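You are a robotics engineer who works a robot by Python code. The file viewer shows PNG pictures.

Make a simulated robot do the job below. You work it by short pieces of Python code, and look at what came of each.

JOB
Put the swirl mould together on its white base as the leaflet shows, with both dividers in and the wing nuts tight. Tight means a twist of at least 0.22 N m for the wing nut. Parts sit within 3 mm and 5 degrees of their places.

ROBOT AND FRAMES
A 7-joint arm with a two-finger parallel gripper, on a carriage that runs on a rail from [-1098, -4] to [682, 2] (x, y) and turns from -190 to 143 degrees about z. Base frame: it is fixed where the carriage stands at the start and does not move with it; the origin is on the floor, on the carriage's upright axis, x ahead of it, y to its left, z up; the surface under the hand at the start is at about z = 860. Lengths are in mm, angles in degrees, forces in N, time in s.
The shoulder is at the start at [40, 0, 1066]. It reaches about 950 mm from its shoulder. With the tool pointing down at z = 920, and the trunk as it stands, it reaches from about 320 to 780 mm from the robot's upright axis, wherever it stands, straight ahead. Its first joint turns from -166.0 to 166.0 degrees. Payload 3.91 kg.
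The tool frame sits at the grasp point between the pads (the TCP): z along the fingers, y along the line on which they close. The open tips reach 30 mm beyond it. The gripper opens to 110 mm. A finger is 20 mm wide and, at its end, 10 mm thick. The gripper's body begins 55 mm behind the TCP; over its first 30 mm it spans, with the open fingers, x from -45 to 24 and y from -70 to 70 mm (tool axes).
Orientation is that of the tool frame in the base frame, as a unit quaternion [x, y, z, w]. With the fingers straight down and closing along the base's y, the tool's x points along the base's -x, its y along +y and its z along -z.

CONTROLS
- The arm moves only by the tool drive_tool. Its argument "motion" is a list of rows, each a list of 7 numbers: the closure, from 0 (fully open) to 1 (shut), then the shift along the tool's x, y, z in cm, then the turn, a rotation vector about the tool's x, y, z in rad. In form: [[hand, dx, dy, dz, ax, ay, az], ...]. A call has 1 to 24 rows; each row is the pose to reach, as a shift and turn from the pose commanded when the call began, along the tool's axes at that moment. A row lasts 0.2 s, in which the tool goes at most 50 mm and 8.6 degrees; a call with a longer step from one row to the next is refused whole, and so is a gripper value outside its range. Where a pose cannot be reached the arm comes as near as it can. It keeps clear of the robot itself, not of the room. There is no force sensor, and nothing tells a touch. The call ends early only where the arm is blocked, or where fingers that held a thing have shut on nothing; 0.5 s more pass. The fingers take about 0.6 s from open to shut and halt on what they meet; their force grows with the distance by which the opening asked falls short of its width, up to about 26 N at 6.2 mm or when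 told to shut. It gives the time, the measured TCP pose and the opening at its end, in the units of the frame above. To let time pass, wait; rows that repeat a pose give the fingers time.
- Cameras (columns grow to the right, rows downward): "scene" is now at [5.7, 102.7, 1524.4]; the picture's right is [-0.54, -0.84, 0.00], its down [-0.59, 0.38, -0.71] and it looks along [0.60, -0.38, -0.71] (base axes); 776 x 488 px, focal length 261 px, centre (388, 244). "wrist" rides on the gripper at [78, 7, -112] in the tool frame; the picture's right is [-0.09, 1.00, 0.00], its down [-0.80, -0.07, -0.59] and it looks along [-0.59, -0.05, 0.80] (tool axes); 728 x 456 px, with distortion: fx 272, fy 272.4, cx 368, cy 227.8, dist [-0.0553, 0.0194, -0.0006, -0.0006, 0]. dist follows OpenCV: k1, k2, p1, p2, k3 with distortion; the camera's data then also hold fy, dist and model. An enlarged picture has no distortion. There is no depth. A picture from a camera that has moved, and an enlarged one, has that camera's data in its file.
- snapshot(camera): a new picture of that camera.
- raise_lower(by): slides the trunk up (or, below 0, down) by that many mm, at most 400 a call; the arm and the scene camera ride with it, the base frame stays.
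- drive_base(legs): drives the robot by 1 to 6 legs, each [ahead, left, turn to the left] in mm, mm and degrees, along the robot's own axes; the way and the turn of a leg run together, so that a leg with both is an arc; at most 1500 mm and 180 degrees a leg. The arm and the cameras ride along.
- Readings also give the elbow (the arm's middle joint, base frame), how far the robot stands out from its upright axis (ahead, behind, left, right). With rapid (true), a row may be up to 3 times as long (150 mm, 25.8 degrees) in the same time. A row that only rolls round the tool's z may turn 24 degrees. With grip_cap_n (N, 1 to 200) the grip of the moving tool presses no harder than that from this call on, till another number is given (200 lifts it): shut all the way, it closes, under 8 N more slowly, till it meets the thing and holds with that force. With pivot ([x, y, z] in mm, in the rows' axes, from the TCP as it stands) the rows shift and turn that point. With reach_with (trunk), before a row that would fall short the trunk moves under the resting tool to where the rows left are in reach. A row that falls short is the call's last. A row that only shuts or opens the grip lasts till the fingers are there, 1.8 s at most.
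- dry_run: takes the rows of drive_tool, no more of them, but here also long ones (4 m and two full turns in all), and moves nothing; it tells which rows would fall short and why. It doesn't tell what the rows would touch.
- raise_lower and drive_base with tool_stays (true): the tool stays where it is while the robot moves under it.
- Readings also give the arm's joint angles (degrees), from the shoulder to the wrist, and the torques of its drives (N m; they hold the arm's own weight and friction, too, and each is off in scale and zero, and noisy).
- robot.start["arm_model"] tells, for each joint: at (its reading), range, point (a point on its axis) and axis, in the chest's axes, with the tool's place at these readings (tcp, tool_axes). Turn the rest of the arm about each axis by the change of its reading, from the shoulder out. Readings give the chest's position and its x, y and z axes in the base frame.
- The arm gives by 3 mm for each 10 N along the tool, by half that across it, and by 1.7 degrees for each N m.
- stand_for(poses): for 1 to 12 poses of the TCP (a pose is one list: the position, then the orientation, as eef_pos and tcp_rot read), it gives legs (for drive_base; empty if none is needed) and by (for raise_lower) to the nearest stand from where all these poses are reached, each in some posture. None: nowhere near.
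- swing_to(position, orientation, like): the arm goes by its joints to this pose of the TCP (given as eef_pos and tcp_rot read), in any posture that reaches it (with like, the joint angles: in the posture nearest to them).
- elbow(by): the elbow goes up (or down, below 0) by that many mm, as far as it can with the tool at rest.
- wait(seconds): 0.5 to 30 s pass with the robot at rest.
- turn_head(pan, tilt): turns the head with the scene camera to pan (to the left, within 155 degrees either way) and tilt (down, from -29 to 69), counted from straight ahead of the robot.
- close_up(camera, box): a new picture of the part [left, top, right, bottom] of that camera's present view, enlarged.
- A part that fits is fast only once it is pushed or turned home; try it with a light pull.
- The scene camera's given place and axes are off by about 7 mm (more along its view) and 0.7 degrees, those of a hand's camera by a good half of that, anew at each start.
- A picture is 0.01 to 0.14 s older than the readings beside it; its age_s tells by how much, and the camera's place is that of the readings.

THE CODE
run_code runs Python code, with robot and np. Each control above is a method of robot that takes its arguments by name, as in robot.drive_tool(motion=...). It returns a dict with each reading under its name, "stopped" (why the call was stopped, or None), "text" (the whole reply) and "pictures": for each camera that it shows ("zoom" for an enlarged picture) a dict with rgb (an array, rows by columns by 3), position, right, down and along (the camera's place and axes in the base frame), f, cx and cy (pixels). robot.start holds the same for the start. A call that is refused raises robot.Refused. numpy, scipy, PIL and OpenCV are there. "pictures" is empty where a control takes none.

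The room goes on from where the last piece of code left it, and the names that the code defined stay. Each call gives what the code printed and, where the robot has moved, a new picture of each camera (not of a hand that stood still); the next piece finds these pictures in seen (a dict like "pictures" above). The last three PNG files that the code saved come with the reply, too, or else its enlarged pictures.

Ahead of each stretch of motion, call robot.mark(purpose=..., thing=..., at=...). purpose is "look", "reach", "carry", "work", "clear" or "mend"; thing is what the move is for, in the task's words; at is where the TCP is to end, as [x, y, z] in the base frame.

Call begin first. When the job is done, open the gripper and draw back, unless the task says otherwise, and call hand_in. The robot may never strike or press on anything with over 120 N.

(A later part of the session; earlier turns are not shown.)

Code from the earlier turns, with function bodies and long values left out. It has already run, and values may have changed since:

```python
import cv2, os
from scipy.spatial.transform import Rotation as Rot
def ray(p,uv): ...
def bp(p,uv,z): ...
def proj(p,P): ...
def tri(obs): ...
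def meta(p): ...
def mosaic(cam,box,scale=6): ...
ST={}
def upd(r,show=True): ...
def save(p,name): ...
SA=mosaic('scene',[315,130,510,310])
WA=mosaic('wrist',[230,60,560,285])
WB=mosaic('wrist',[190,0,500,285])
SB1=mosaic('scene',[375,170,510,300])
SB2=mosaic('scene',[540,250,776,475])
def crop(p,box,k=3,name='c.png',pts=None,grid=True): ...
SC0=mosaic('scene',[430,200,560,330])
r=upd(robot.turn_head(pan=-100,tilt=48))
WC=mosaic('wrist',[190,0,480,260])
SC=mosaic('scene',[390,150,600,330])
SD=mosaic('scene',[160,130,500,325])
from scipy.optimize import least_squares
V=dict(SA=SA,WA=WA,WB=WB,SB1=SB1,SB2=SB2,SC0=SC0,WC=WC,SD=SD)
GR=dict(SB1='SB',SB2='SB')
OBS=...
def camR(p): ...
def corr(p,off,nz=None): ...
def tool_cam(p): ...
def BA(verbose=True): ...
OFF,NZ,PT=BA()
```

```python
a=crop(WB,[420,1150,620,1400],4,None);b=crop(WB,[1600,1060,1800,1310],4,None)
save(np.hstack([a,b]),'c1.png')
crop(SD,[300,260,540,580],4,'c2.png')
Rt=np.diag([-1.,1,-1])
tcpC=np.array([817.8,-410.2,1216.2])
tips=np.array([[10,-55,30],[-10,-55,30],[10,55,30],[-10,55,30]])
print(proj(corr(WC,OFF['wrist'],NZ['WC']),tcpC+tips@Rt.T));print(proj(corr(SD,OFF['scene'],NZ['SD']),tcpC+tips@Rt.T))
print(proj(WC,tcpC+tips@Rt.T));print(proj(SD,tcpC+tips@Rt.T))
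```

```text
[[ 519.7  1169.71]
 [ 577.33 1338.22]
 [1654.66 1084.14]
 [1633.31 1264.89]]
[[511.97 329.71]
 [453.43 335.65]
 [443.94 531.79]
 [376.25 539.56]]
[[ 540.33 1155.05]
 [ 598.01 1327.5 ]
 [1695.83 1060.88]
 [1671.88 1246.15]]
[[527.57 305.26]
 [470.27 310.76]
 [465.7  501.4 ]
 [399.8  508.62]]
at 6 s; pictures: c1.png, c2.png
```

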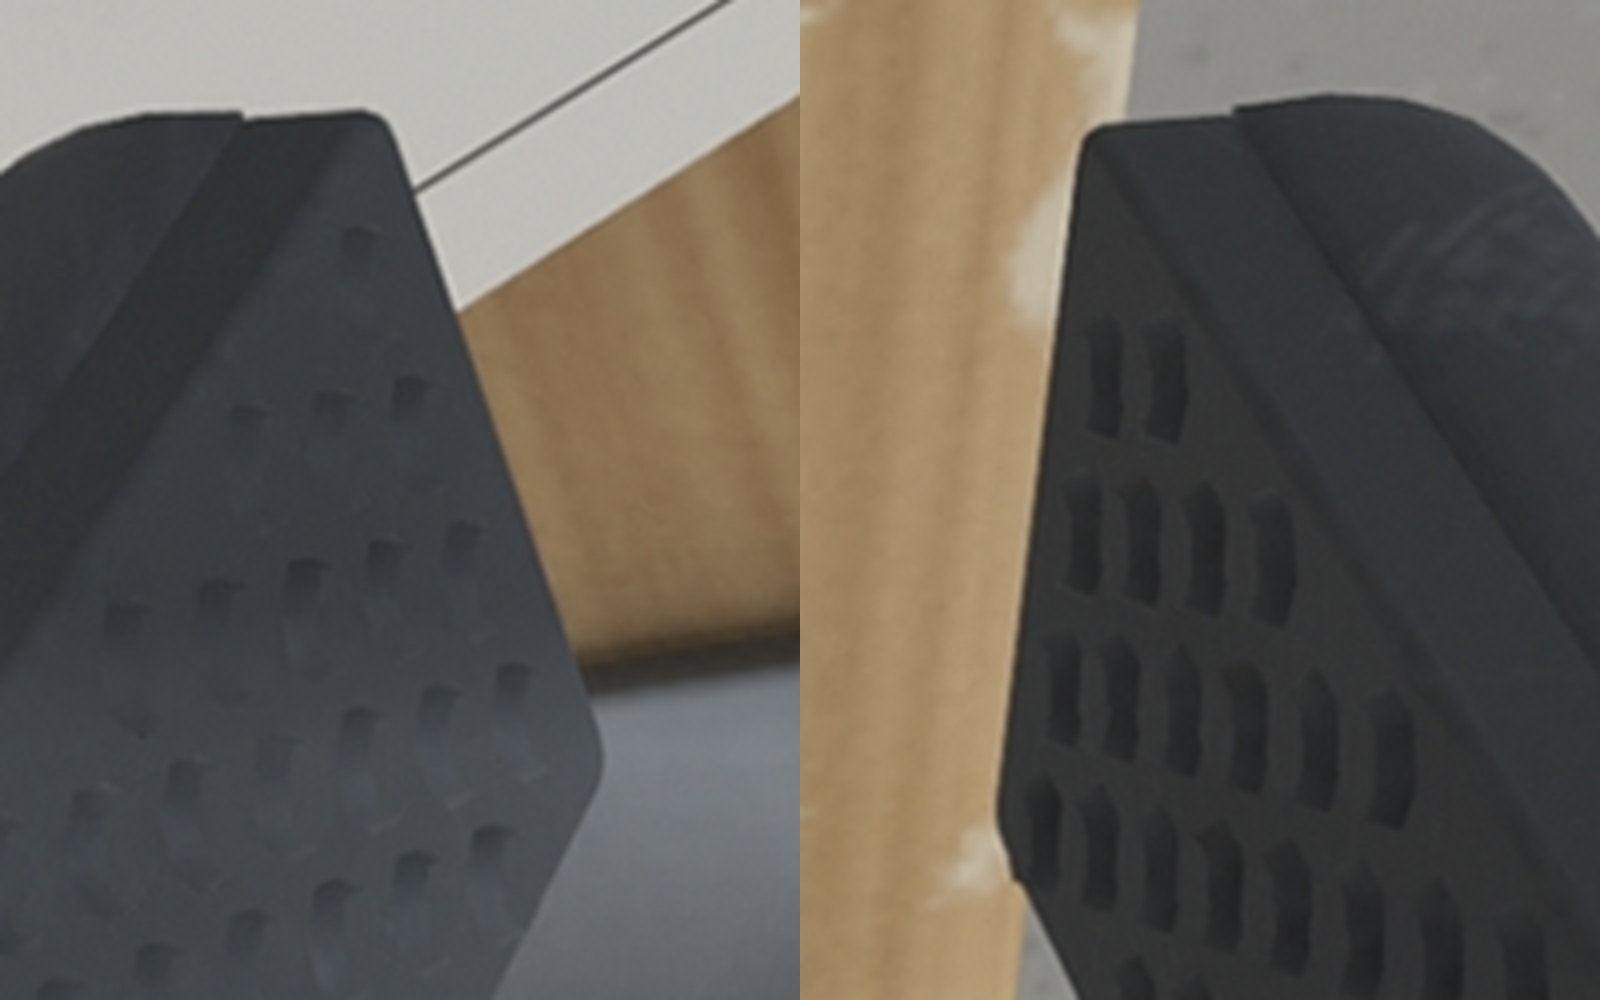

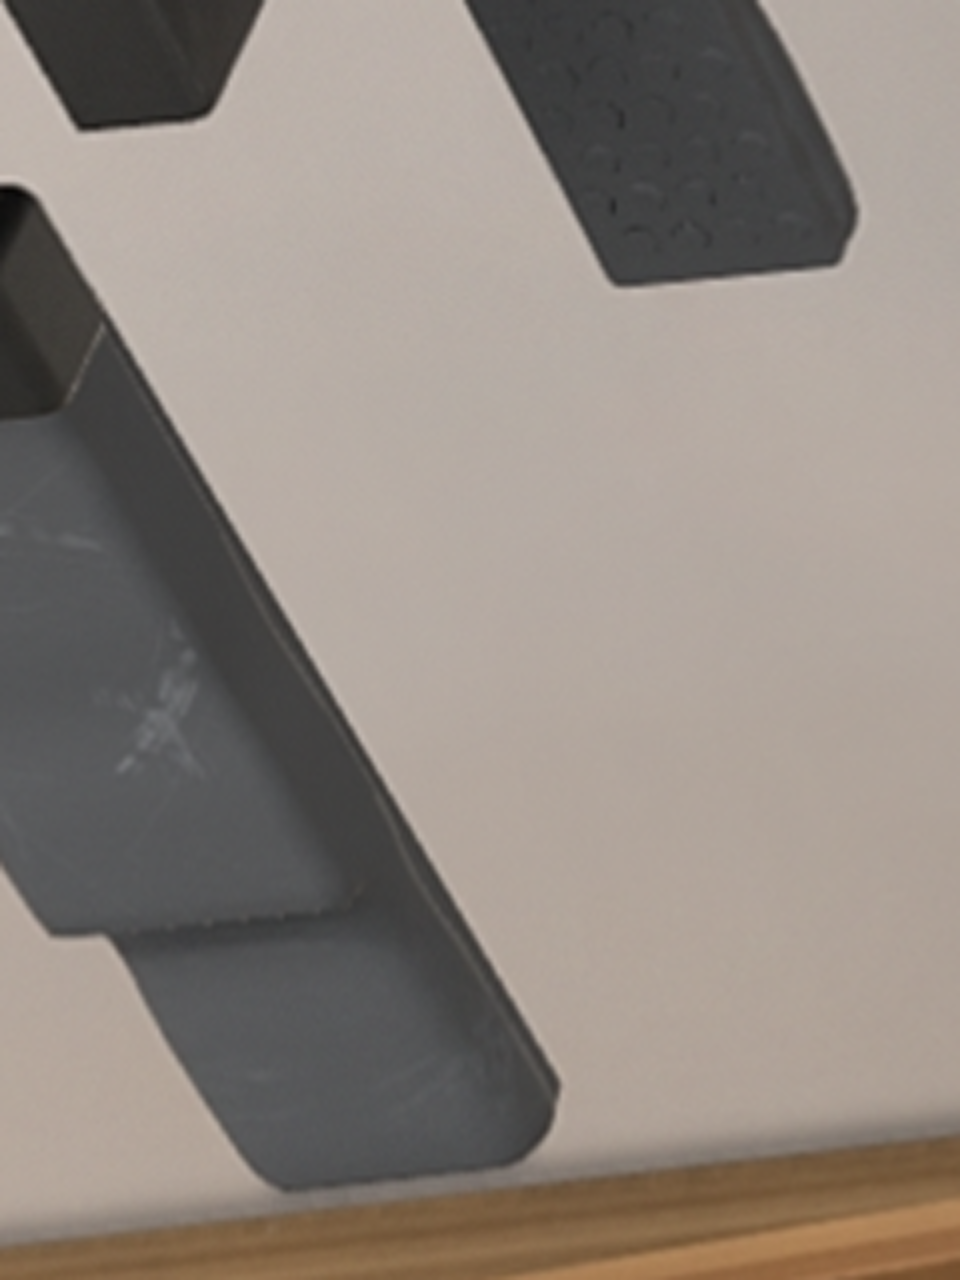

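```python
T_NOM=np.array([77.8,7.0,-112.1]);R_NOM=Rot.from_matrix([tool_cam(p)[1] for p in (WA,WB,WC)]).mean().as_matrix()
def rv(a): return Rot.from_rotvec(np.radians(a)).as_matrix()
def mk(p,pos,R):
    q=dict(p);q.update(position=pos,right=R[:,0],down=R[:,1],along=R[:,2]);return q
def toolmeas(p):
    st=p['state'];R1=Rot.from_quat(st['tcp_rot']).as_matrix()
    return (np.array(st['eef_pos'])+p['position']-R1@T_NOM)/2,R1
TOOLOF=dict(SD='WC')   # scene view -> wrist view with the same tool pose
TOBS=[('WB',(1,-55),(516,1176.6)),('WB',(-1,-55),(572,1342)),('WB',(1,55),(1670.4,1091)),('WB',(-1,55),(1648.4,1267)),
      ('SD',(1,-55),(509,326)),('SD',(-1,-55),(453,332)),('SD',(1,55),(440,531))]
LEVEL=[['Bc1','Bc2','Bc3','Bc4'],['R1','R2'],['d1a','d1b','d2a','d2b'],['e1a','e1b','e2a','e2b'],['nA','nB'],['L1','L2']]
def toolpose(v,P):
    t,R=toolmeas(V[v]);n=P.get('n'+GR.get(v,v),np.zeros(6));return t+n[:3],rv(n[3:])@R
def camof(v,P):
    p=V[v]
    if p['cam']=='wrist':
        t,R=toolpose(v,P);o=P['wrist']
        return mk(p,t+R@(T_NOM+R_NOM@o[:3]),R@R_NOM@rv(o[3:]))
    return corr(p,P['scene'],P.get('n'+GR.get(v,v),np.zeros(6)))
def solve(P0,resf,**kw):
    keys=list(P0);sz=[np.size(P0[k]) for k in keys];cs=np.r_[0,np.cumsum(sz)]
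    def un(x): return {k:(x[cs[i]:cs[i+1]].reshape(np.shape(P0[k])) if np.ndim(P0[k]) else x[cs[i]]) for i,k in enumerate(keys)}
    so=least_squares(lambda x:resf(un(x)),np.concatenate([np.ravel(P0[k]) for k in keys]).astype(float),**kw)
    sd=np.sqrt(np.abs(np.diag(np.linalg.pinv(so.jac.T@so.jac))))
    return un(so.x),un(sd),so
def BA2(verbose=1):
    names=list(OBS);used=sorted({v for o in OBS.values() for v in o}|{t[0] for t in TOBS});groups=sorted({GR.get(v,v) for v in used})
    P0=dict(scene=np.zeros(6),wrist=np.zeros(6),hw=9.7,X=np.array([tri([(V[v],uv) for v,uv in OBS[n].items()])[0] for n in names]))
    for g in groups: P0['n'+g]=np.zeros(6)
    idx={v:[i for i,n in enumerate(names) if v in OBS[n]] for v in used}
    uvs={v:np.array([OBS[names[i]][v] for i in idx[v]],float) for v in used}
    def res(P):
        r=[];C={v:camof(v,P) for v in used};X=P['X']
        for v in used:
            if idx[v]: r.append(((proj(C[v],X[idx[v]])-uvs[v])/SIG.get(v,1.2)).ravel())
        for v,(sx,y),uv in TOBS:
            t,R=toolpose(TOOLOF.get(v,v),P);r.append((proj(C[v],t+R@[sx*P['hw'],y,29.8])[0]-uv)/(2 if V[v]['cam']=='wrist' else 1))
        for L in LEVEL:
            z=np.array([X[names.index(n),2] for n in L]);r.append((z-z.mean())/.3)
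        r+= [P['scene']/[5,5,10,.45,.45,.45],P['wrist']/[2.5,2.5,5,.25,.25,.25],[(P['hw']-9.7)/.3]]
        for g in groups: r.append(P['n'+g]/[.5,.5,.5,.05,.05,.05])
        return np.concatenate(r)
    P,sd,so=solve(P0,res,loss='soft_l1',f_scale=2)
    if verbose:
        for k in P:
            if k!='X': print(k,P[k],sd[k] if k in('scene','wrist') else '')
        print('rms',np.sqrt(np.mean(so.fun**2)))
        for i,n in enumerate(names): print(n,P['X'][i],'maxres',round(max(np.abs(proj(camof(v,P),P['X'][i])[0]-OBS[n][v]).max() for v in OBS[n]),1))
    return P,dict(zip(names,P['X']))
SIG={}
CAL,PT=BA2()
def Rz(a): return rv([0,0,a])
def ortho(c,o,ex,ey,ur,vr,k=6,step=10,name=None,gain=1):
    us=np.arange(ur[0],ur[1],1/k);vs=np.arange(vr[1],vr[0],-1/k)
    U,W=np.meshgrid(us,vs);Pn=np.array(o)+U.reshape(-1,1)*ex+W.reshape(-1,1)*ey
    uv=proj(c,Pn).astype(np.float32).reshape(U.shape+(2,))
    im=cv2.remap(c['rgb'],uv[...,0],uv[...,1],cv2.INTER_CUBIC)
    if gain!=1: im=(255*(im/255.)**(1/gain)).astype(np.uint8)
    if step:
        for u in np.arange(np.ceil(ur[0]/step)*step,ur[1],step):
            x=int(round((u-ur[0])*k));cv2.line(im,(x,0),(x,8),(255,0,0),1);cv2.putText(im,'%g'%u,(x-10,20),0,.35,(255,0,0),1)
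        for v in np.arange(np.ceil(vr[0]/step)*step,vr[1],step):
            y=int(round((vr[1]-v)*k));cv2.line(im,(0,y),(8,y),(255,0,0),1);cv2.putText(im,'%g'%v,(10,y+4),0,.35,(255,0,0),1)
    if name: save(im,name)
    return im
def top(c,o,yaw,ur,vr,**kw):
    R=Rz(yaw);return ortho(c,o,R[:,0],R[:,1],ur,vr,**kw)
BC=(PT['R1']+PT['R2'])/2;BC[2]=np.mean([PT[n][2] for n in LEVEL[0]]);d=PT['R2']-PT['R1'];BY=np.degrees(np.arctan2(d[1],d[0]));print(BC,BY,np.linalg.norm(d))
a=top(camof('WA',CAL),BC,BY,(-190,-110),(-75,75),k=8);b=top(camof('WB',CAL),BC,BY,(110,190),(-75,75),k=8)
save(np.hstack([a,b]),'c1.png')
d=PT['d1b']-PT['d1a'];RY=np.degrees(np.arctan2(d[1],d[0]));print(RY)
top(camof('WC',CAL),PT['s1a'],RY,(-10,340),(-60,170),k=5,name='c2.png')
```

```text
scene [ 1.74 -4.63 17.81  0.5  -0.36  0.24] [1.06 0.96 0.79 0.07 0.08 0.06]
wrist [ 3.47 -2.87 -0.08 -0.08 -0.19 -0.36] [0.34 0.27 0.28 0.08 0.1  0.07]
hw 9.598171272359385 
nSA [-0.02 -0.11  0.02 -0.01 -0.    0.01] 
nSB [ 0.07 -0.05 -0.08  0.02 -0.03 -0.04] 
nSC0 [-0.09 -0.05  0.   -0.01  0.01 -0.01] 
nSD [ 0.19 -0.01  0.07  0.01 -0.    0.03] 
nWA [ 0.2   0.07  0.09 -0.01 -0.02  0.01] 
nWB [-0.67 -0.    0.17 -0.    0.01 -0.01] 
nWC [ 0.23  0.16 -0.27 -0.01 -0.   -0.01] 
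rms 0.6413229876316142
Bc1 [ 234.99 -416.27  883.67] maxres 1.1
Bc2 [ 237.25 -279.92  883.83] maxres 1.1
Bc3 [ 592.63 -422.51  883.7 ] maxres 0.5
Bc4 [ 594.98 -285.28  883.78] maxres 1.4
R1 [ 270.8  -348.49  983.41] maxres 0.7
R2 [ 559.16 -353.58  983.66] maxres 1.2
bAh [ 597.07 -476.1   877.63] maxres 0.2
bBh [ 745.03 -340.58  881.59] maxres 1.1
bA1 [ 539.42 -465.1   876.55] maxres 0.7
bA2 [ 548.77 -441.42  877.65] maxres 4.3
bA3 [ 645.55 -510.68  876.61] maxres 0.3
bA4 [ 654.94 -486.67  877.12] maxres 0.1
bB1 [ 687.36 -349.82  875.28] maxres 1.9
bB2 [ 688.55 -324.32  876.27] maxres 3.8
bB3 [ 801.58 -356.63  884.96] maxres 3.0
bB4 [ 803.03 -330.89  885.73] maxres 0.6
nA [ 779.14 -486.53  879.22] maxres 1.0
nB [ 888.1  -349.2   879.27] maxres 0.6
d1a [ 814.02 -472.87  950.63] maxres 2.5
d1b [1047.67 -449.54  950.37] maxres 1.0
d2a [ 818.37 -517.39  950.54] maxres 1.8
d2b [1052.14 -494.36  950.43] maxres 1.6
m1 [ 749.95 -651.5   865.21] maxres 1.1
m2 [ 720.49 -354.88  861.46] maxres 0.5
m3 [1116.81 -315.92  863.86] maxres 0.9
L1 [ 664.21 -531.48  862.93] maxres 1.3
L2 [ 244.57 -532.48  862.91] maxres 1.0
s1a [ 782.84 -579.44  950.1 ] maxres 1.1
s2a [ 787.46 -628.57  950.52] maxres 0.5
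e1a [ 910.31 -421.69  940.37] maxres 2.3
e1b [ 993.68 -402.42  940.37] maxres 1.5
e2a [1018.96 -410.73  940.34] maxres 1.2
e2b [1102.27 -391.46  940.34] maxres 0.8
[ 414.98 -351.03  883.75] -1.0115899504720673 288.406318110596
5.702147277691583
at 6 s; pictures: c1.png, c2.png
```

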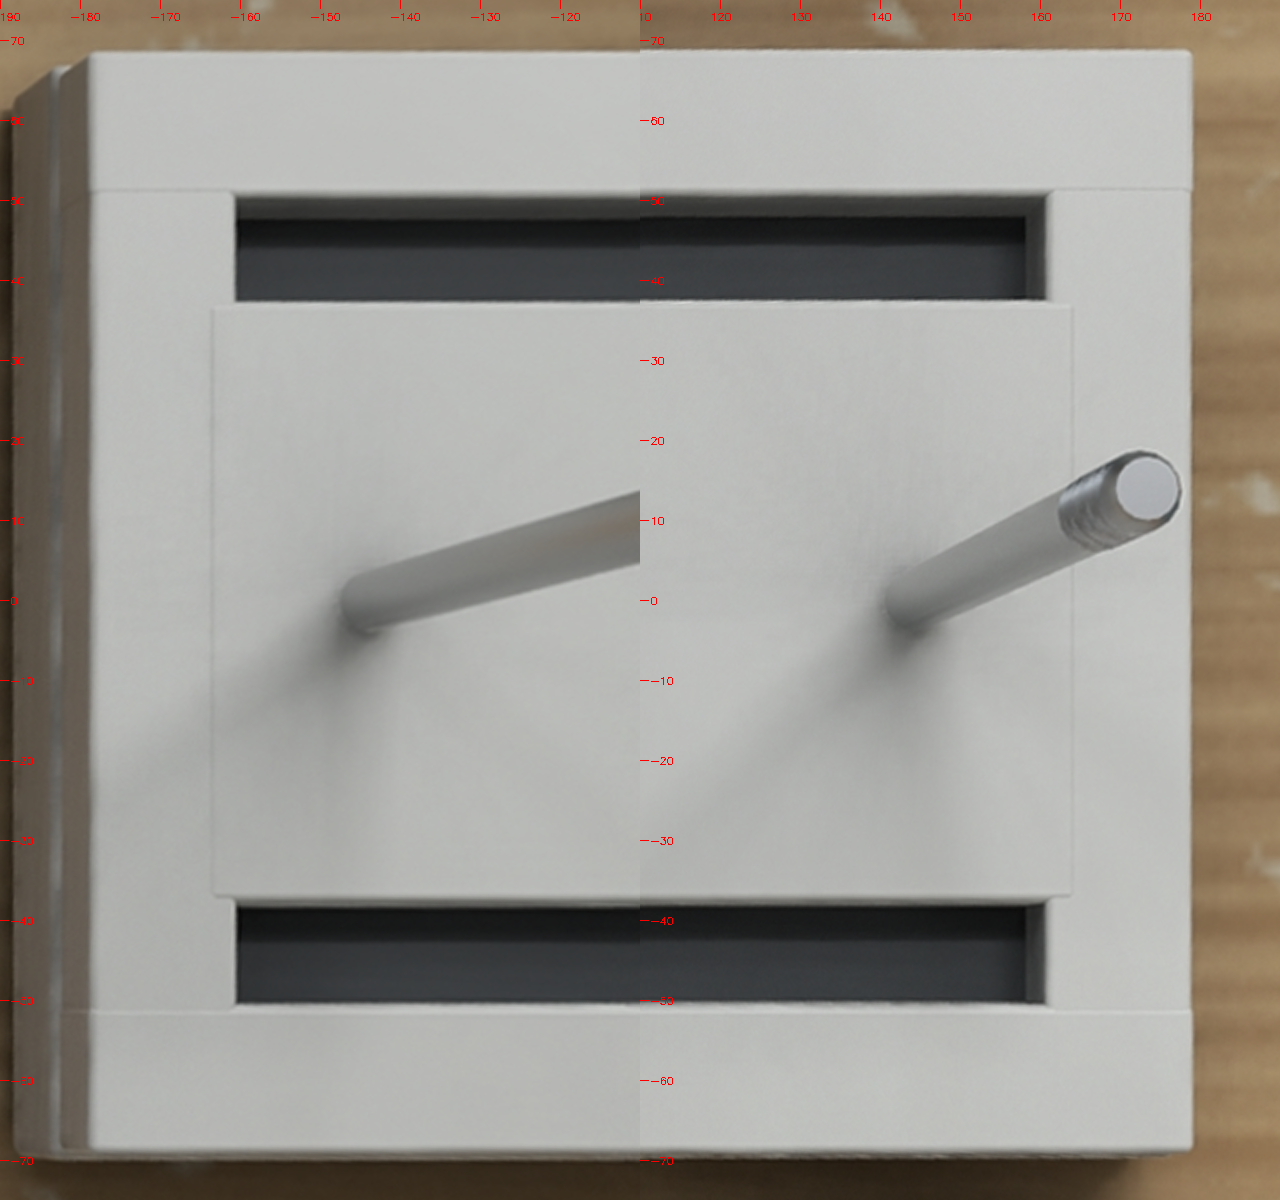

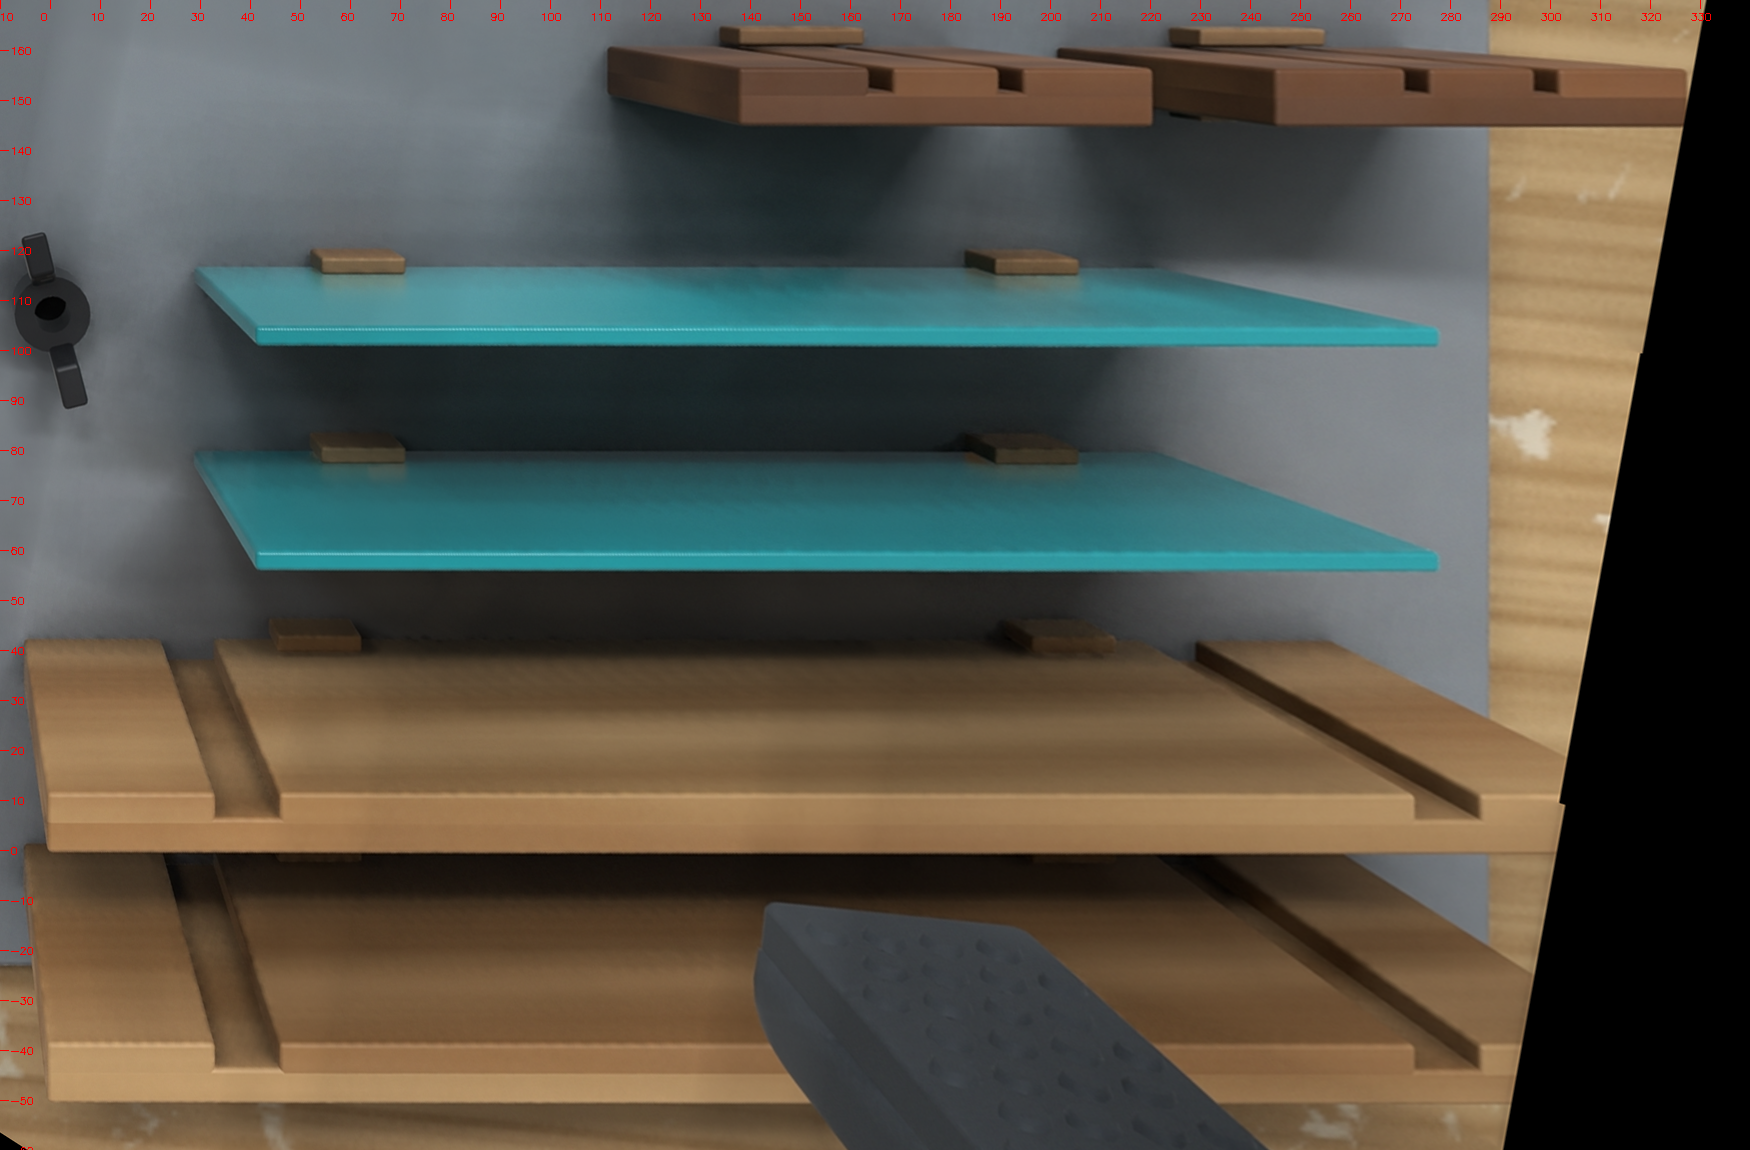

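```python
R0=np.diag([-1.,1,-1])
def Rtool(psi,tilt=(0,0)): return rv([tilt[0],tilt[1],0])@Rz(psi)@R0
CMD=dict(p=np.array([817.9,-410.2,1216.2]),psi=0.0,tilt=np.zeros(2),w=110.0)
def hand(w): return float(np.clip(1-w/110,0,1))
def state_vec(): return np.r_[CMD['p'],CMD['psi'],CMD['tilt'],CMD['w']]
def plan(wps,v=42,wv=8.0,blend=40,acc=3.0,vend=None,slow=None):
    """wps: dicts with p, psi, tilt, w (left out: as before). Gives state rows along a blended path."""
    pts=[state_vec()];bl=[0]
    for w in wps:
        q=pts[-1].copy()
        if 'p' in w:q[:3]=w['p']
        if 'psi' in w:q[3]=w['psi']
        if 'tilt' in w:q[4:6]=w['tilt']
        if 'w' in w:q[6]=w['w']
        pts.append(q);bl.append(w.get('b',blend))
    dense=[pts[0]]
    def line(a,b): return [a+(b-a)*t for t in np.linspace(0,1,120)[1:]]
    for i in range(1,len(pts)-1):
        a,b,c=pts[i-1:i+2];la=np.linalg.norm((b-a)[:3])+1e-9;lc=np.linalg.norm((c-b)[:3])+1e-9
        A=b+(a-b)*min(bl[i]/la,.5);C=b+(c-b)*min(bl[i]/lc,.5)
        dense+=line(dense[-1],A);dense+=[(1-t)**2*A+2*t*(1-t)*b+t*t*C for t in np.linspace(0,1,60)[1:]]
    dense+=line(dense[-1],pts[-1]);D=np.array(dense);dd=np.diff(D,axis=0)
    dl=np.linalg.norm(dd[:,:3],axis=1);da=np.linalg.norm(dd[:,3:6],axis=1)
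    ds=np.maximum(dl/v,da/wv)+1e-9;S=np.r_[0,np.cumsum(ds)];sm=(S[1:]+S[:-1])/2
    sp=np.minimum(1,np.minimum(np.sqrt(2*sm/acc),np.sqrt(2*(S[-1]-sm)/acc)))
    Tm=np.r_[0,np.cumsum(ds/np.maximum(sp,1e-3))];n=max(1,int(np.ceil(Tm[-1])))
    ts=np.linspace(0,Tm[-1],n+1)[1:]
    return np.array([np.interp(ts,Tm,D[:,j]) for j in range(7)]).T
def torows(Q):
    Rc=Rtool(CMD['psi'],CMD['tilt'])
    return [[hand(q[6])]+(Rc.T@(q[:3]-CMD['p'])/10).tolist()+Rot.from_matrix(Rc.T@Rtool(q[3],q[4:6])).as_rotvec().tolist() for q in Q]
LOG=[]
def report(r):
    upd(r);Rm=Rot.from_quat(r['tcp_rot']).as_matrix();Rc=Rtool(CMD['psi'],CMD['tilt'])
    print('  cmd',CMD['p'],round(CMD['psi'],2),CMD['tilt'],'meas-cmd',np.array(r['eef_pos'])-CMD['p'],np.degrees(Rot.from_matrix(Rm@Rc.T).as_rotvec()),'chest',r['chest position'],'elbow',r['elbow'])
    LOG.append((state_vec(),dict(ST)))
def run(Q,**kw):
    Q=np.atleast_2d(Q);n=int(np.ceil(len(Q)/24))
    for part in np.array_split(Q,n):
        r=robot.drive_tool(motion=torows(part),**kw);q=part[-1]
        CMD.update(p=q[:3].copy(),psi=float(q[3]),tilt=q[4:6].copy(),w=float(q[6]))
        report(r)
        if r['stopped']: print(r['text']);raise RuntimeError('stopped: '+str(r['stopped']))
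    return r
def go(wps,kw={},**k): return run(plan(wps,**k),**kw)
def grip(w,**kw):
    q=state_vec();q[6]=w;return run([q],**kw)
def dry(Q):
    Q=np.atleast_2d(Q);i=np.unique(np.linspace(0,len(Q)-1,min(len(Q),24)).round().astype(int));print(len(Q),'rows;',robot.dry_run(motion=torows(Q[i]))['text'])
RY=5.62
RO=PT['s1a'].copy();RO[2]=0
def rack(u,v,z): return RO+Rz(RY)@[u,v,z]
g=rack(159.7,5.9,952);print(g)
Q=plan([dict(p=[860,-445,1110],psi=2,w=70,b=60),dict(p=g+[0,0,75],psi=RY,w=36,b=30),dict(p=g)])
print(Q);dry(Q)
```

```text
[ 941.19 -557.92  952.  ]
[[ 820.41 -412.28 1209.87    0.12    0.      0.    107.61]
 [ 827.15 -417.85 1192.86    0.44    0.      0.    101.21]
 [ 838.14 -426.93 1165.14    0.96    0.      0.     90.77]
 [ 852.97 -440.85 1132.12    1.66    0.      0.     78.23]
 [ 870.2  -460.64 1103.41    2.45    0.      0.     67.09]
 [ 889.12 -485.51 1080.24    3.3     0.      0.     57.81]
 [ 908.65 -512.67 1060.26    4.17    0.      0.     49.63]
 [ 928.15 -539.78 1040.19    5.04    0.      0.     41.46]
 [ 940.53 -557.01 1008.92    5.59    0.      0.     36.28]
 [ 941.19 -557.92  977.96    5.62    0.      0.     36.  ]
 [ 941.19 -557.92  958.97    5.62    0.      0.     36.  ]
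 [ 941.19 -557.92  952.      5.62    0.      0.     36.  ]]
12 rows; every row is in reach
at 6 s; pictures: scene, wrist
```

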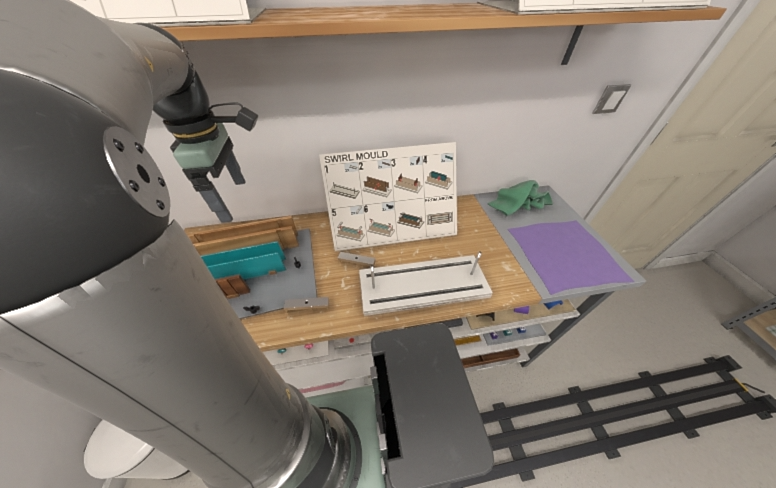

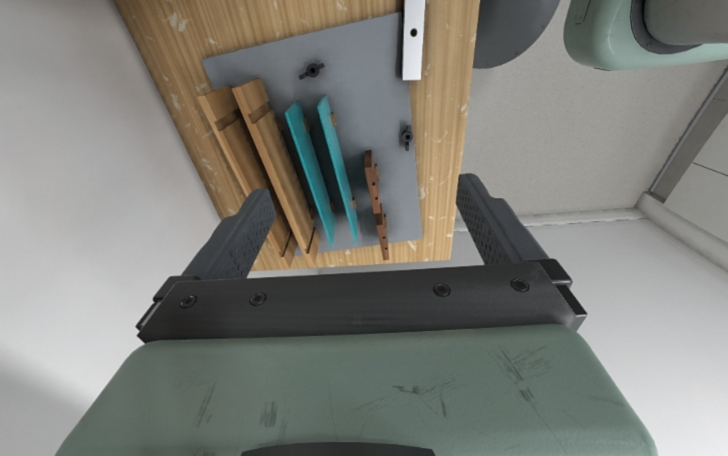

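```python
robot.mark(purpose='reach',thing='first long side',at=g.tolist())
go([dict(p=[860,-445,1110],psi=2,w=70,b=60),dict(p=g+[0,0,80],psi=RY,w=36,b=30),dict(p=g+[0,0,48])])
W1=mosaic('wrist',[230,0,560,275]);V['W1']=W1
S1=mosaic('scene',[160,150,330,280]);V['S1']=S1
save(S1,'S1.png')
top(camof('W1',CAL),rack(0,0,950.3),RY,(70,280),(-60,115),k=7,name='c2.png')
save(W1,'W1.png')
```

```text
t 9.1 pos [941.5, -556.9, 1000.8] rot [-0.049, 0.999, -0.001, 0.0] grip 36.6 q [69.0, 38.8, 2.3, 78.7, -1.6, 62.5, -72.1] tau [-0.55, -24.19, 0.26, -7.03, 0.01, -0.04, -0.04] stopped None
  cmd [ 941.19 -557.92 1000.  ] 5.62 [0. 0.] meas-cmd [0.31 1.02 0.8 ] [-0.11 -0.01 -0.  ] chest [669.7, 2.5, 1065.5] elbow [810.0, -246.9, 1338.3]
at 9 s; pictures: scene, wrist, S1.png, c2.png
```

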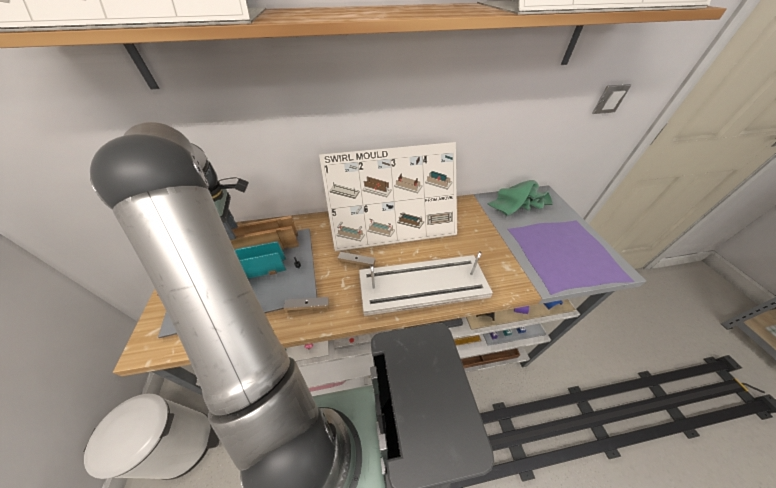

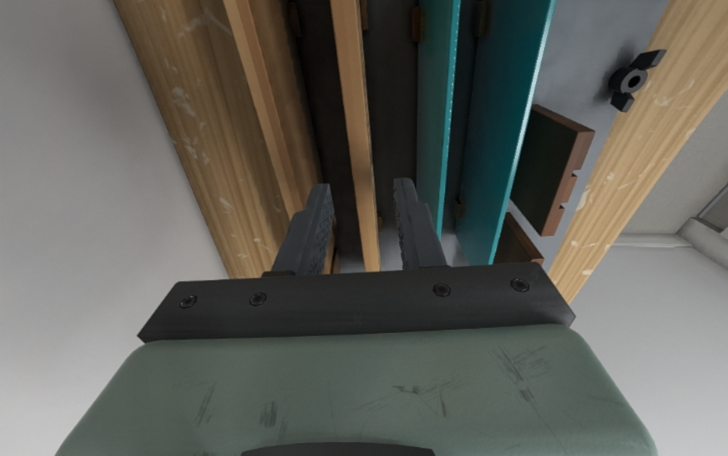

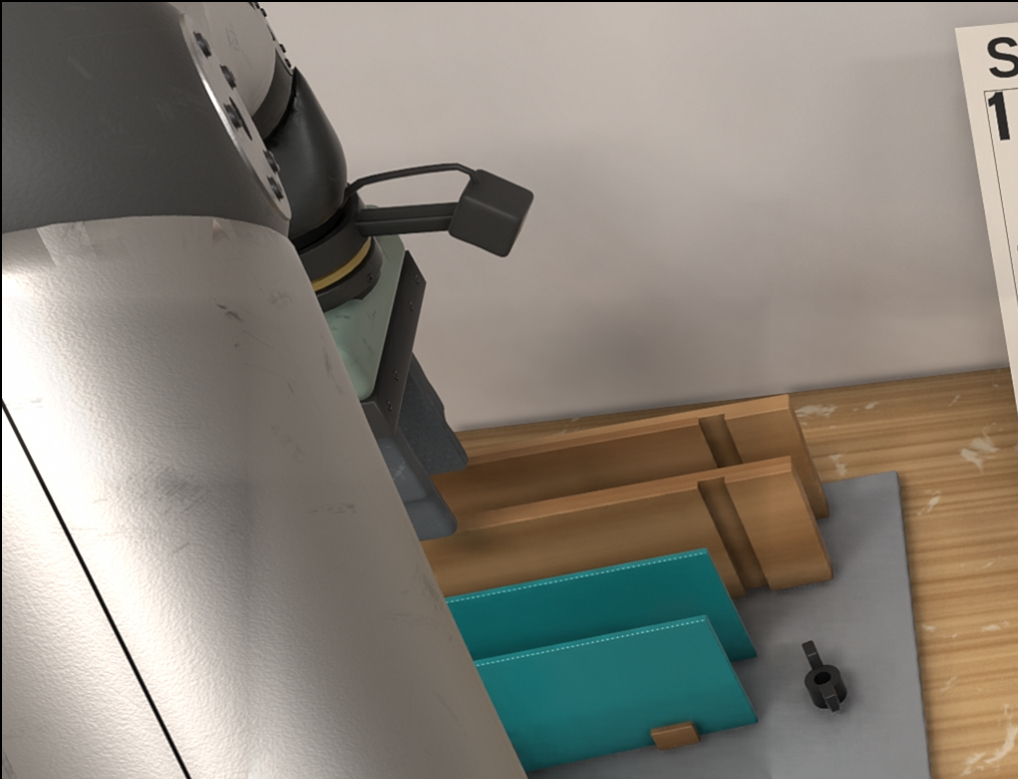

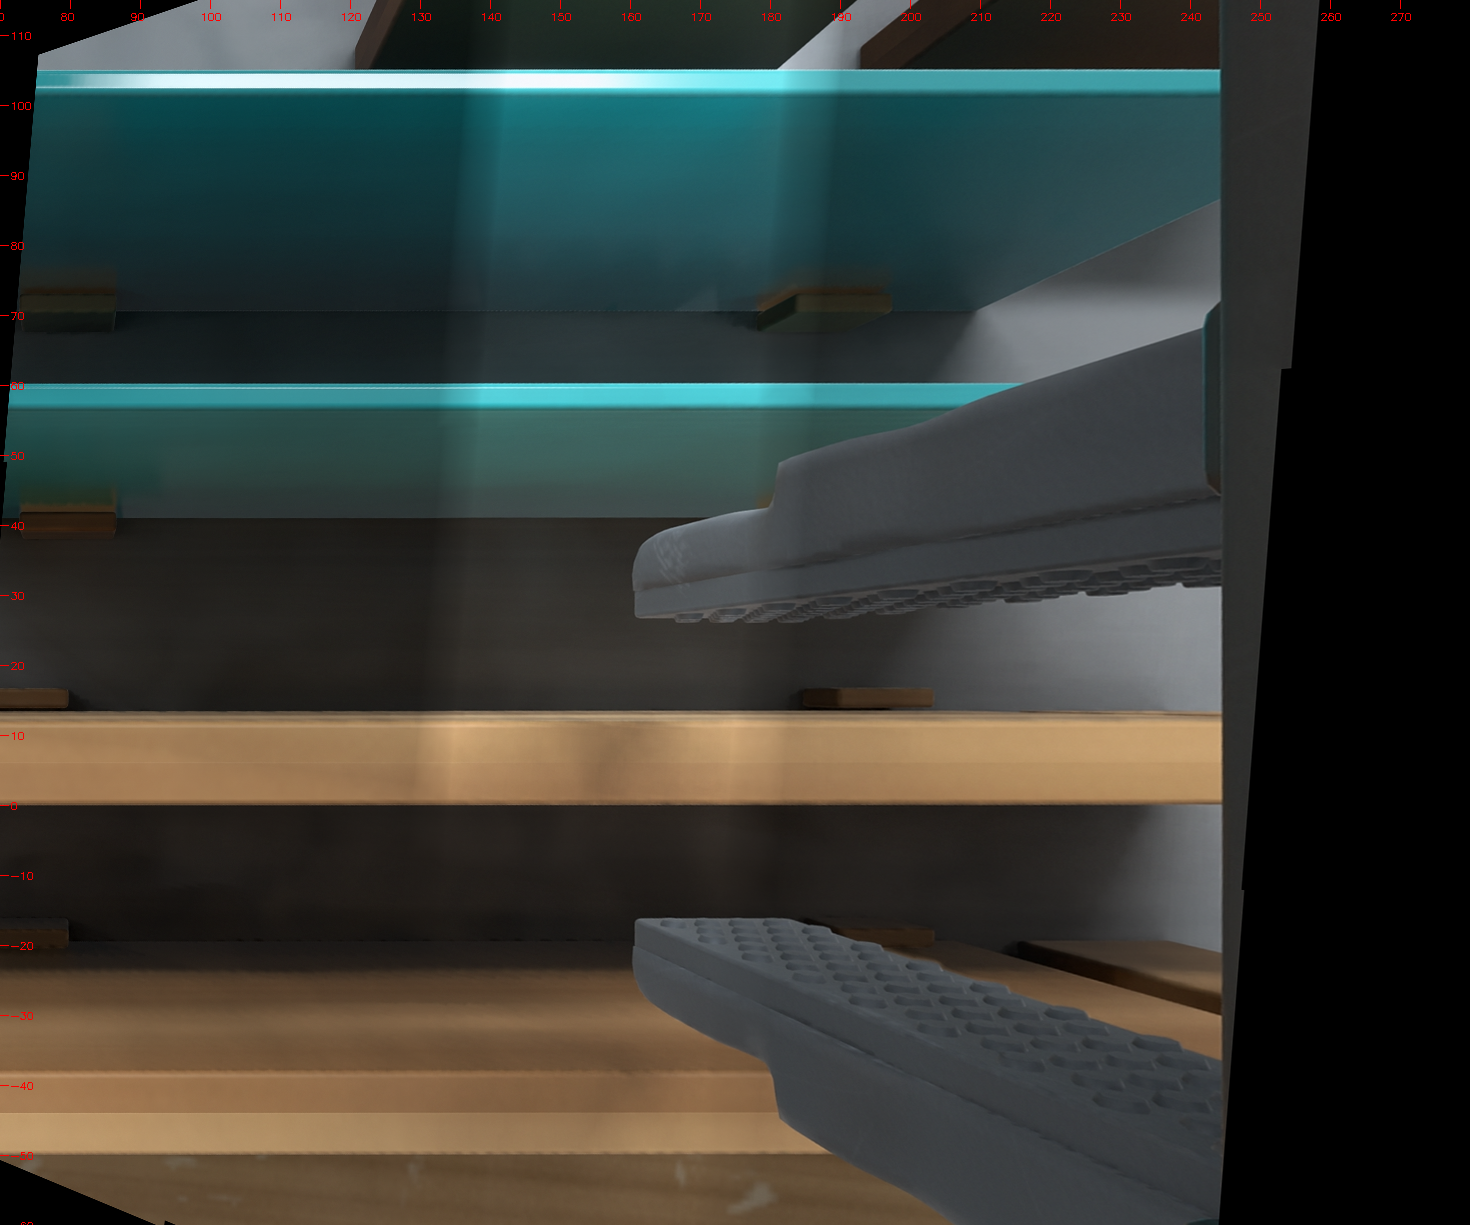

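```python
go([dict(p=g+[0,-0.3,0])],v=30)
grip(0)
W2=mosaic('wrist',[200,0,660,275]);V['W2']=W2
a=top(camof('WC',CAL),rack(0,0,940.3),RY,(125,235),(135,165),k=12)
b=top(camof('W2',CAL),rack(0,0,940.3),RY,(125,235),(135,165),k=12)
save(np.vstack([a,b]),'c1.png')
top(camof('W2',CAL),rack(0,0,950.3),RY,(70,210),(-60,115),k=7,name='c2.png')
print(Rz(RY).T@(toolpose('W2',CAL)[0]-RO))
```

```text
t 10.6 pos [939.5, -558.1, 953.2] rot [-0.049, 0.999, -0.001, 0.0] grip 36.6 q [69.0, 42.2, 2.1, 81.0, -1.7, 56.8, -72.1] tau [-0.29, -24.11, -0.11, -7.61, 0.01, -0.11, -0.16] stopped None
  cmd [ 941.19 -558.22  952.  ] 5.62 [0. 0.] meas-cmd [-1.69  0.12  1.2 ] [-0.11 -0.01 -0.  ] chest [669.8, 2.4, 1065.5] elbow [816.8, -261.1, 1320.8]
t 11.1 pos [939.5, -558.3, 953.3] rot [-0.049, 0.999, -0.001, 0.0] grip 11.6 q [69.0, 42.2, 2.1, 80.9, -1.7, 56.8, -72.2] tau [-0.98, -24.29, 0.57, -6.68, -0.03, 0.05, -0.08] stopped None
  cmd [ 941.19 -558.22  952.  ] 5.62 [0. 0.] meas-cmd [-1.69 -0.08  1.3 ] [-0.11 -0.01 -0.  ] chest [669.8, 2.5, 1065.5] elbow [816.8, -261.1, 1320.8]
[158.62   5.44 953.1 ]
at 11 s; pictures: scene, wrist, c1.png, c2.png
```

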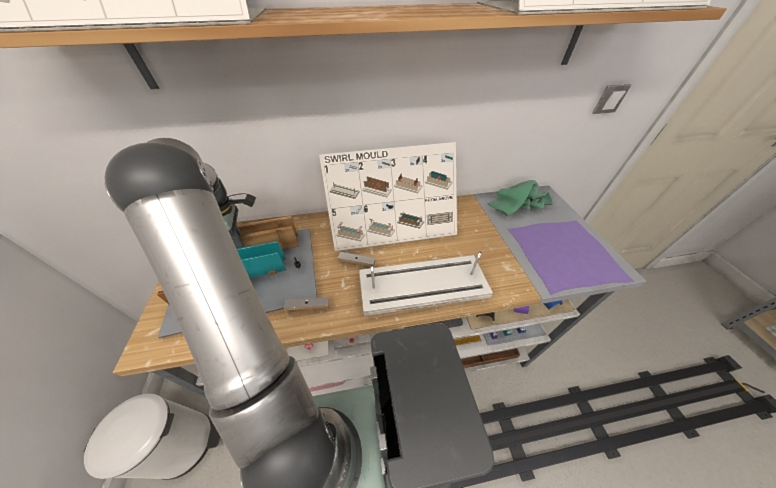

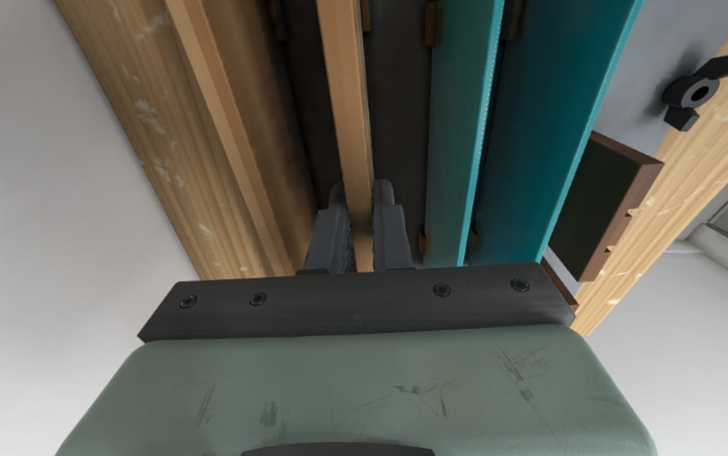

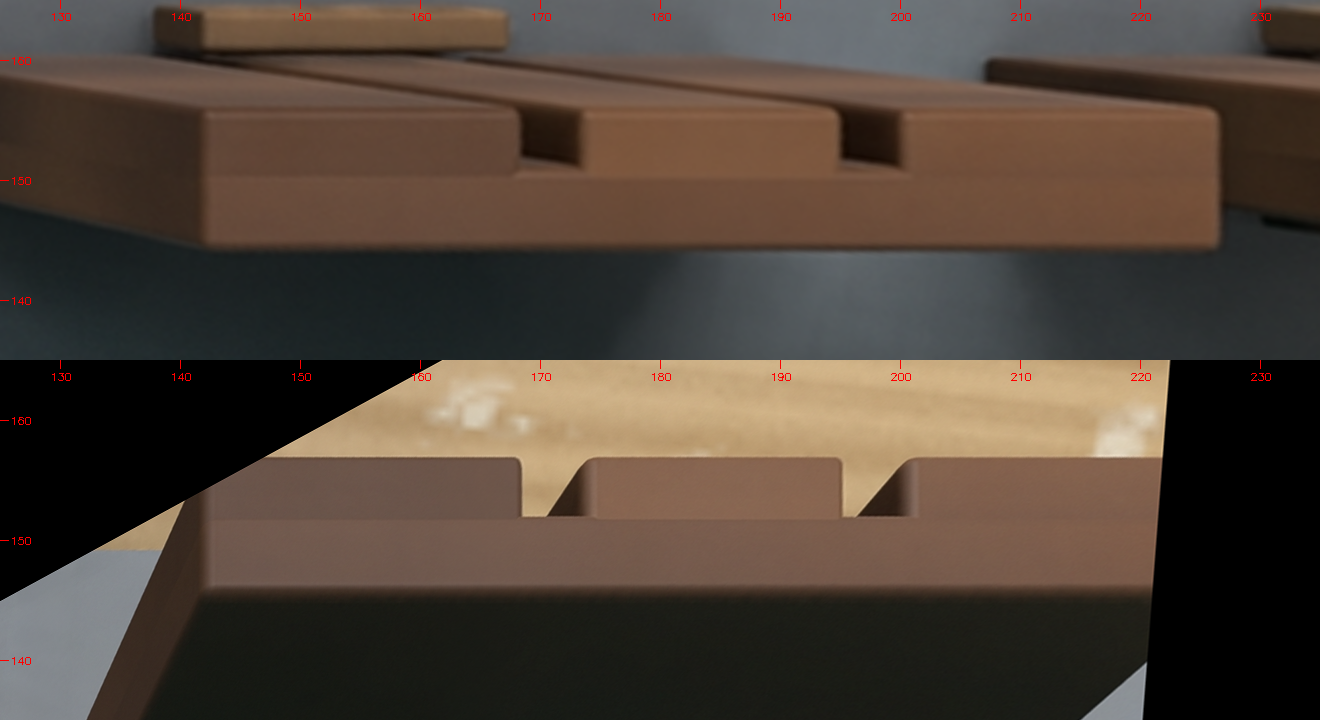

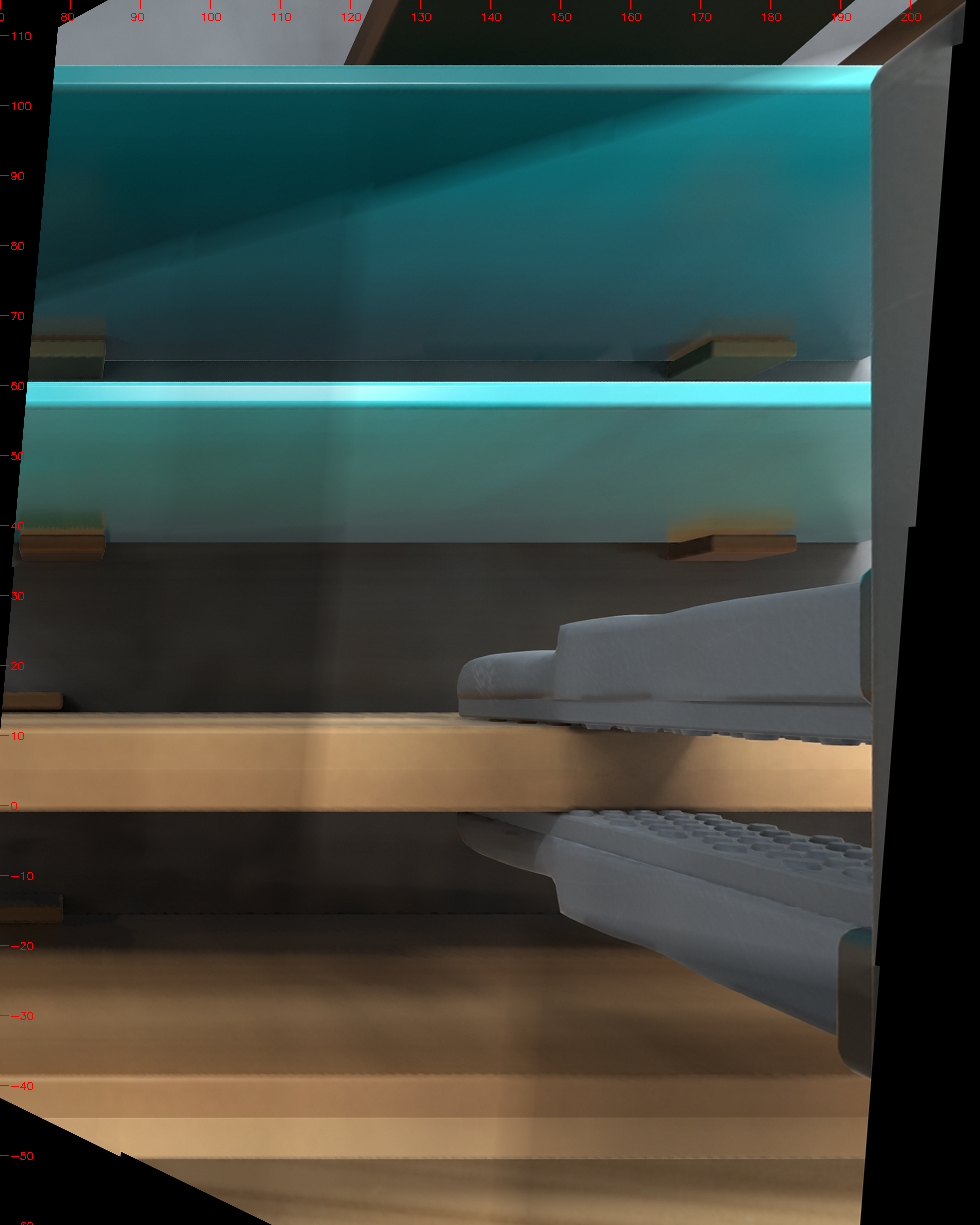

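```python
BO=BC.copy();BO[2]=0;ZB=BC[2]
def base(u,v,z): return BO+Rz(BY)@[u,v,z]
def inbase(p): return Rz(BY).T@(np.array(p)-BO)
def inrack(p): return Rz(RY).T@(np.array(p)-RO)
tgt=base(0,-44,977)
Q=plan([dict(p=CMD['p']+[0,0,125],b=25),dict(p=[700,-430,1077],psi=2,b=100),dict(p=base(0,-44,1065),psi=BY,b=60),dict(p=tgt)],v=46)
print(Q[:,:4]);dry(Q)
robot.mark(purpose='carry',thing='first long side',at=base(0,-44,962).tolist())
run(Q)
W3=mosaic('wrist',[100,0,640,275]);V['W3']=W3
top(camof('W3',CAL),base(0,0,ZB),BY,(-100,135),(-80,75),k=7,name='c2.png')
```

```text
[[ 941.19 -558.22  960.47    5.62]
 [ 941.19 -558.22  982.72    5.62]
 [ 941.19 -558.22 1018.83    5.62]
 [ 939.96 -557.57 1062.41    5.6 ]
 [ 907.02 -540.06 1077.      5.11]
 [ 868.4  -519.53 1077.      4.53]
 [ 829.78 -499.   1077.      3.95]
 [ 791.17 -478.47 1077.      3.37]
 [ 751.88 -459.27 1076.83    2.8 ]
 [ 711.19 -443.3  1076.25    2.25]
 [ 669.32 -430.73 1075.25    1.73]
 [ 626.58 -421.63 1073.85    1.23]
 [ 583.29 -415.72 1072.1     0.77]
 [ 539.91 -410.41 1070.28    0.31]
 [ 496.54 -405.1  1068.46   -0.14]
 [ 453.31 -399.81 1065.06   -0.6 ]
 [ 418.52 -395.55 1041.68   -0.97]
 [ 414.21 -395.03 1006.69   -1.01]
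 [ 414.21 -395.03  984.93   -1.01]
 [ 414.21 -395.03  977.     -1.01]]
20 rows; every row is in reach
t 12.3 pos [938.9, -556.4, 1053.9] rot [-0.049, 0.999, 0.0, 0.0] grip 0.0 q [69.1, 35.8, 2.1, 75.0, -1.3, 69.1, -72.6] tau [-0.56, -23.12, 0.03, -7.99, 0.01, 0.15, -0.14] stopped stopped in row 4: the held thing left the tool; the commanded pose is now the measured one
  cmd [ 414.21 -395.03  977.  ] -1.01 [0. 0.] meas-cmd [ 524.69 -161.37   76.9 ] [0.   0.   6.63] chest [669.8, 2.3, 1065.4] elbow [800.8, -234.1, 1351.4]
t: 12.3
eef_pos: [938.9, -556.4, 1053.9]
tcp_rot: [-0.049, 0.999, 0.0, 0.0]
grip_width: 0.0
joint angles: [69.1, 35.8, 2.1, 75.0, -1.3, 69.1, -72.6]
joint torques: [-0.56, -23.12, 0.03, -7.99, 0.01, 0.15, -0.14]
elbow: [800.8, -234.1, 1351.4]
joints allow a turn about the tool's z of: [270.0, -130.0]
trunk travel left (down, up): [-511.0, 79.0]
robot x, y, heading: [670.9, -0.9, 0.1]
stands out: [319.0, 1979.0, 220.0, 616.0]
chest position: [669.8, 2.3, 1065.4]
chest axes: [[1.0, 0.0, -0.0001], [0.0, 1.0, 0.0002], [0.0001, -0.0002, 1.0]]
head pan, tilt: [-100.0, 48.0]
stopped in row 4: the held thing left the tool; the commanded pose is now the measured one
Traceback (most recent call last):
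  File "code15", line 10, in <module>
    run(Q)
    ~~~^^^
  File "code12", line 44, in run
    if r['stopped']: print(r['text']);raise RuntimeError('stopped: '+str(r['stopped']))
                                      ^^^^^^^^^^^^^^^^^^^^^^^^^^^^^^^^^^^^^^^^^^^^^^^^^
RuntimeError: stopped: stopped in row 4: the held thing left the tool; the commanded pose is now the measured one
at 12 s; pictures: scene, wrist
```

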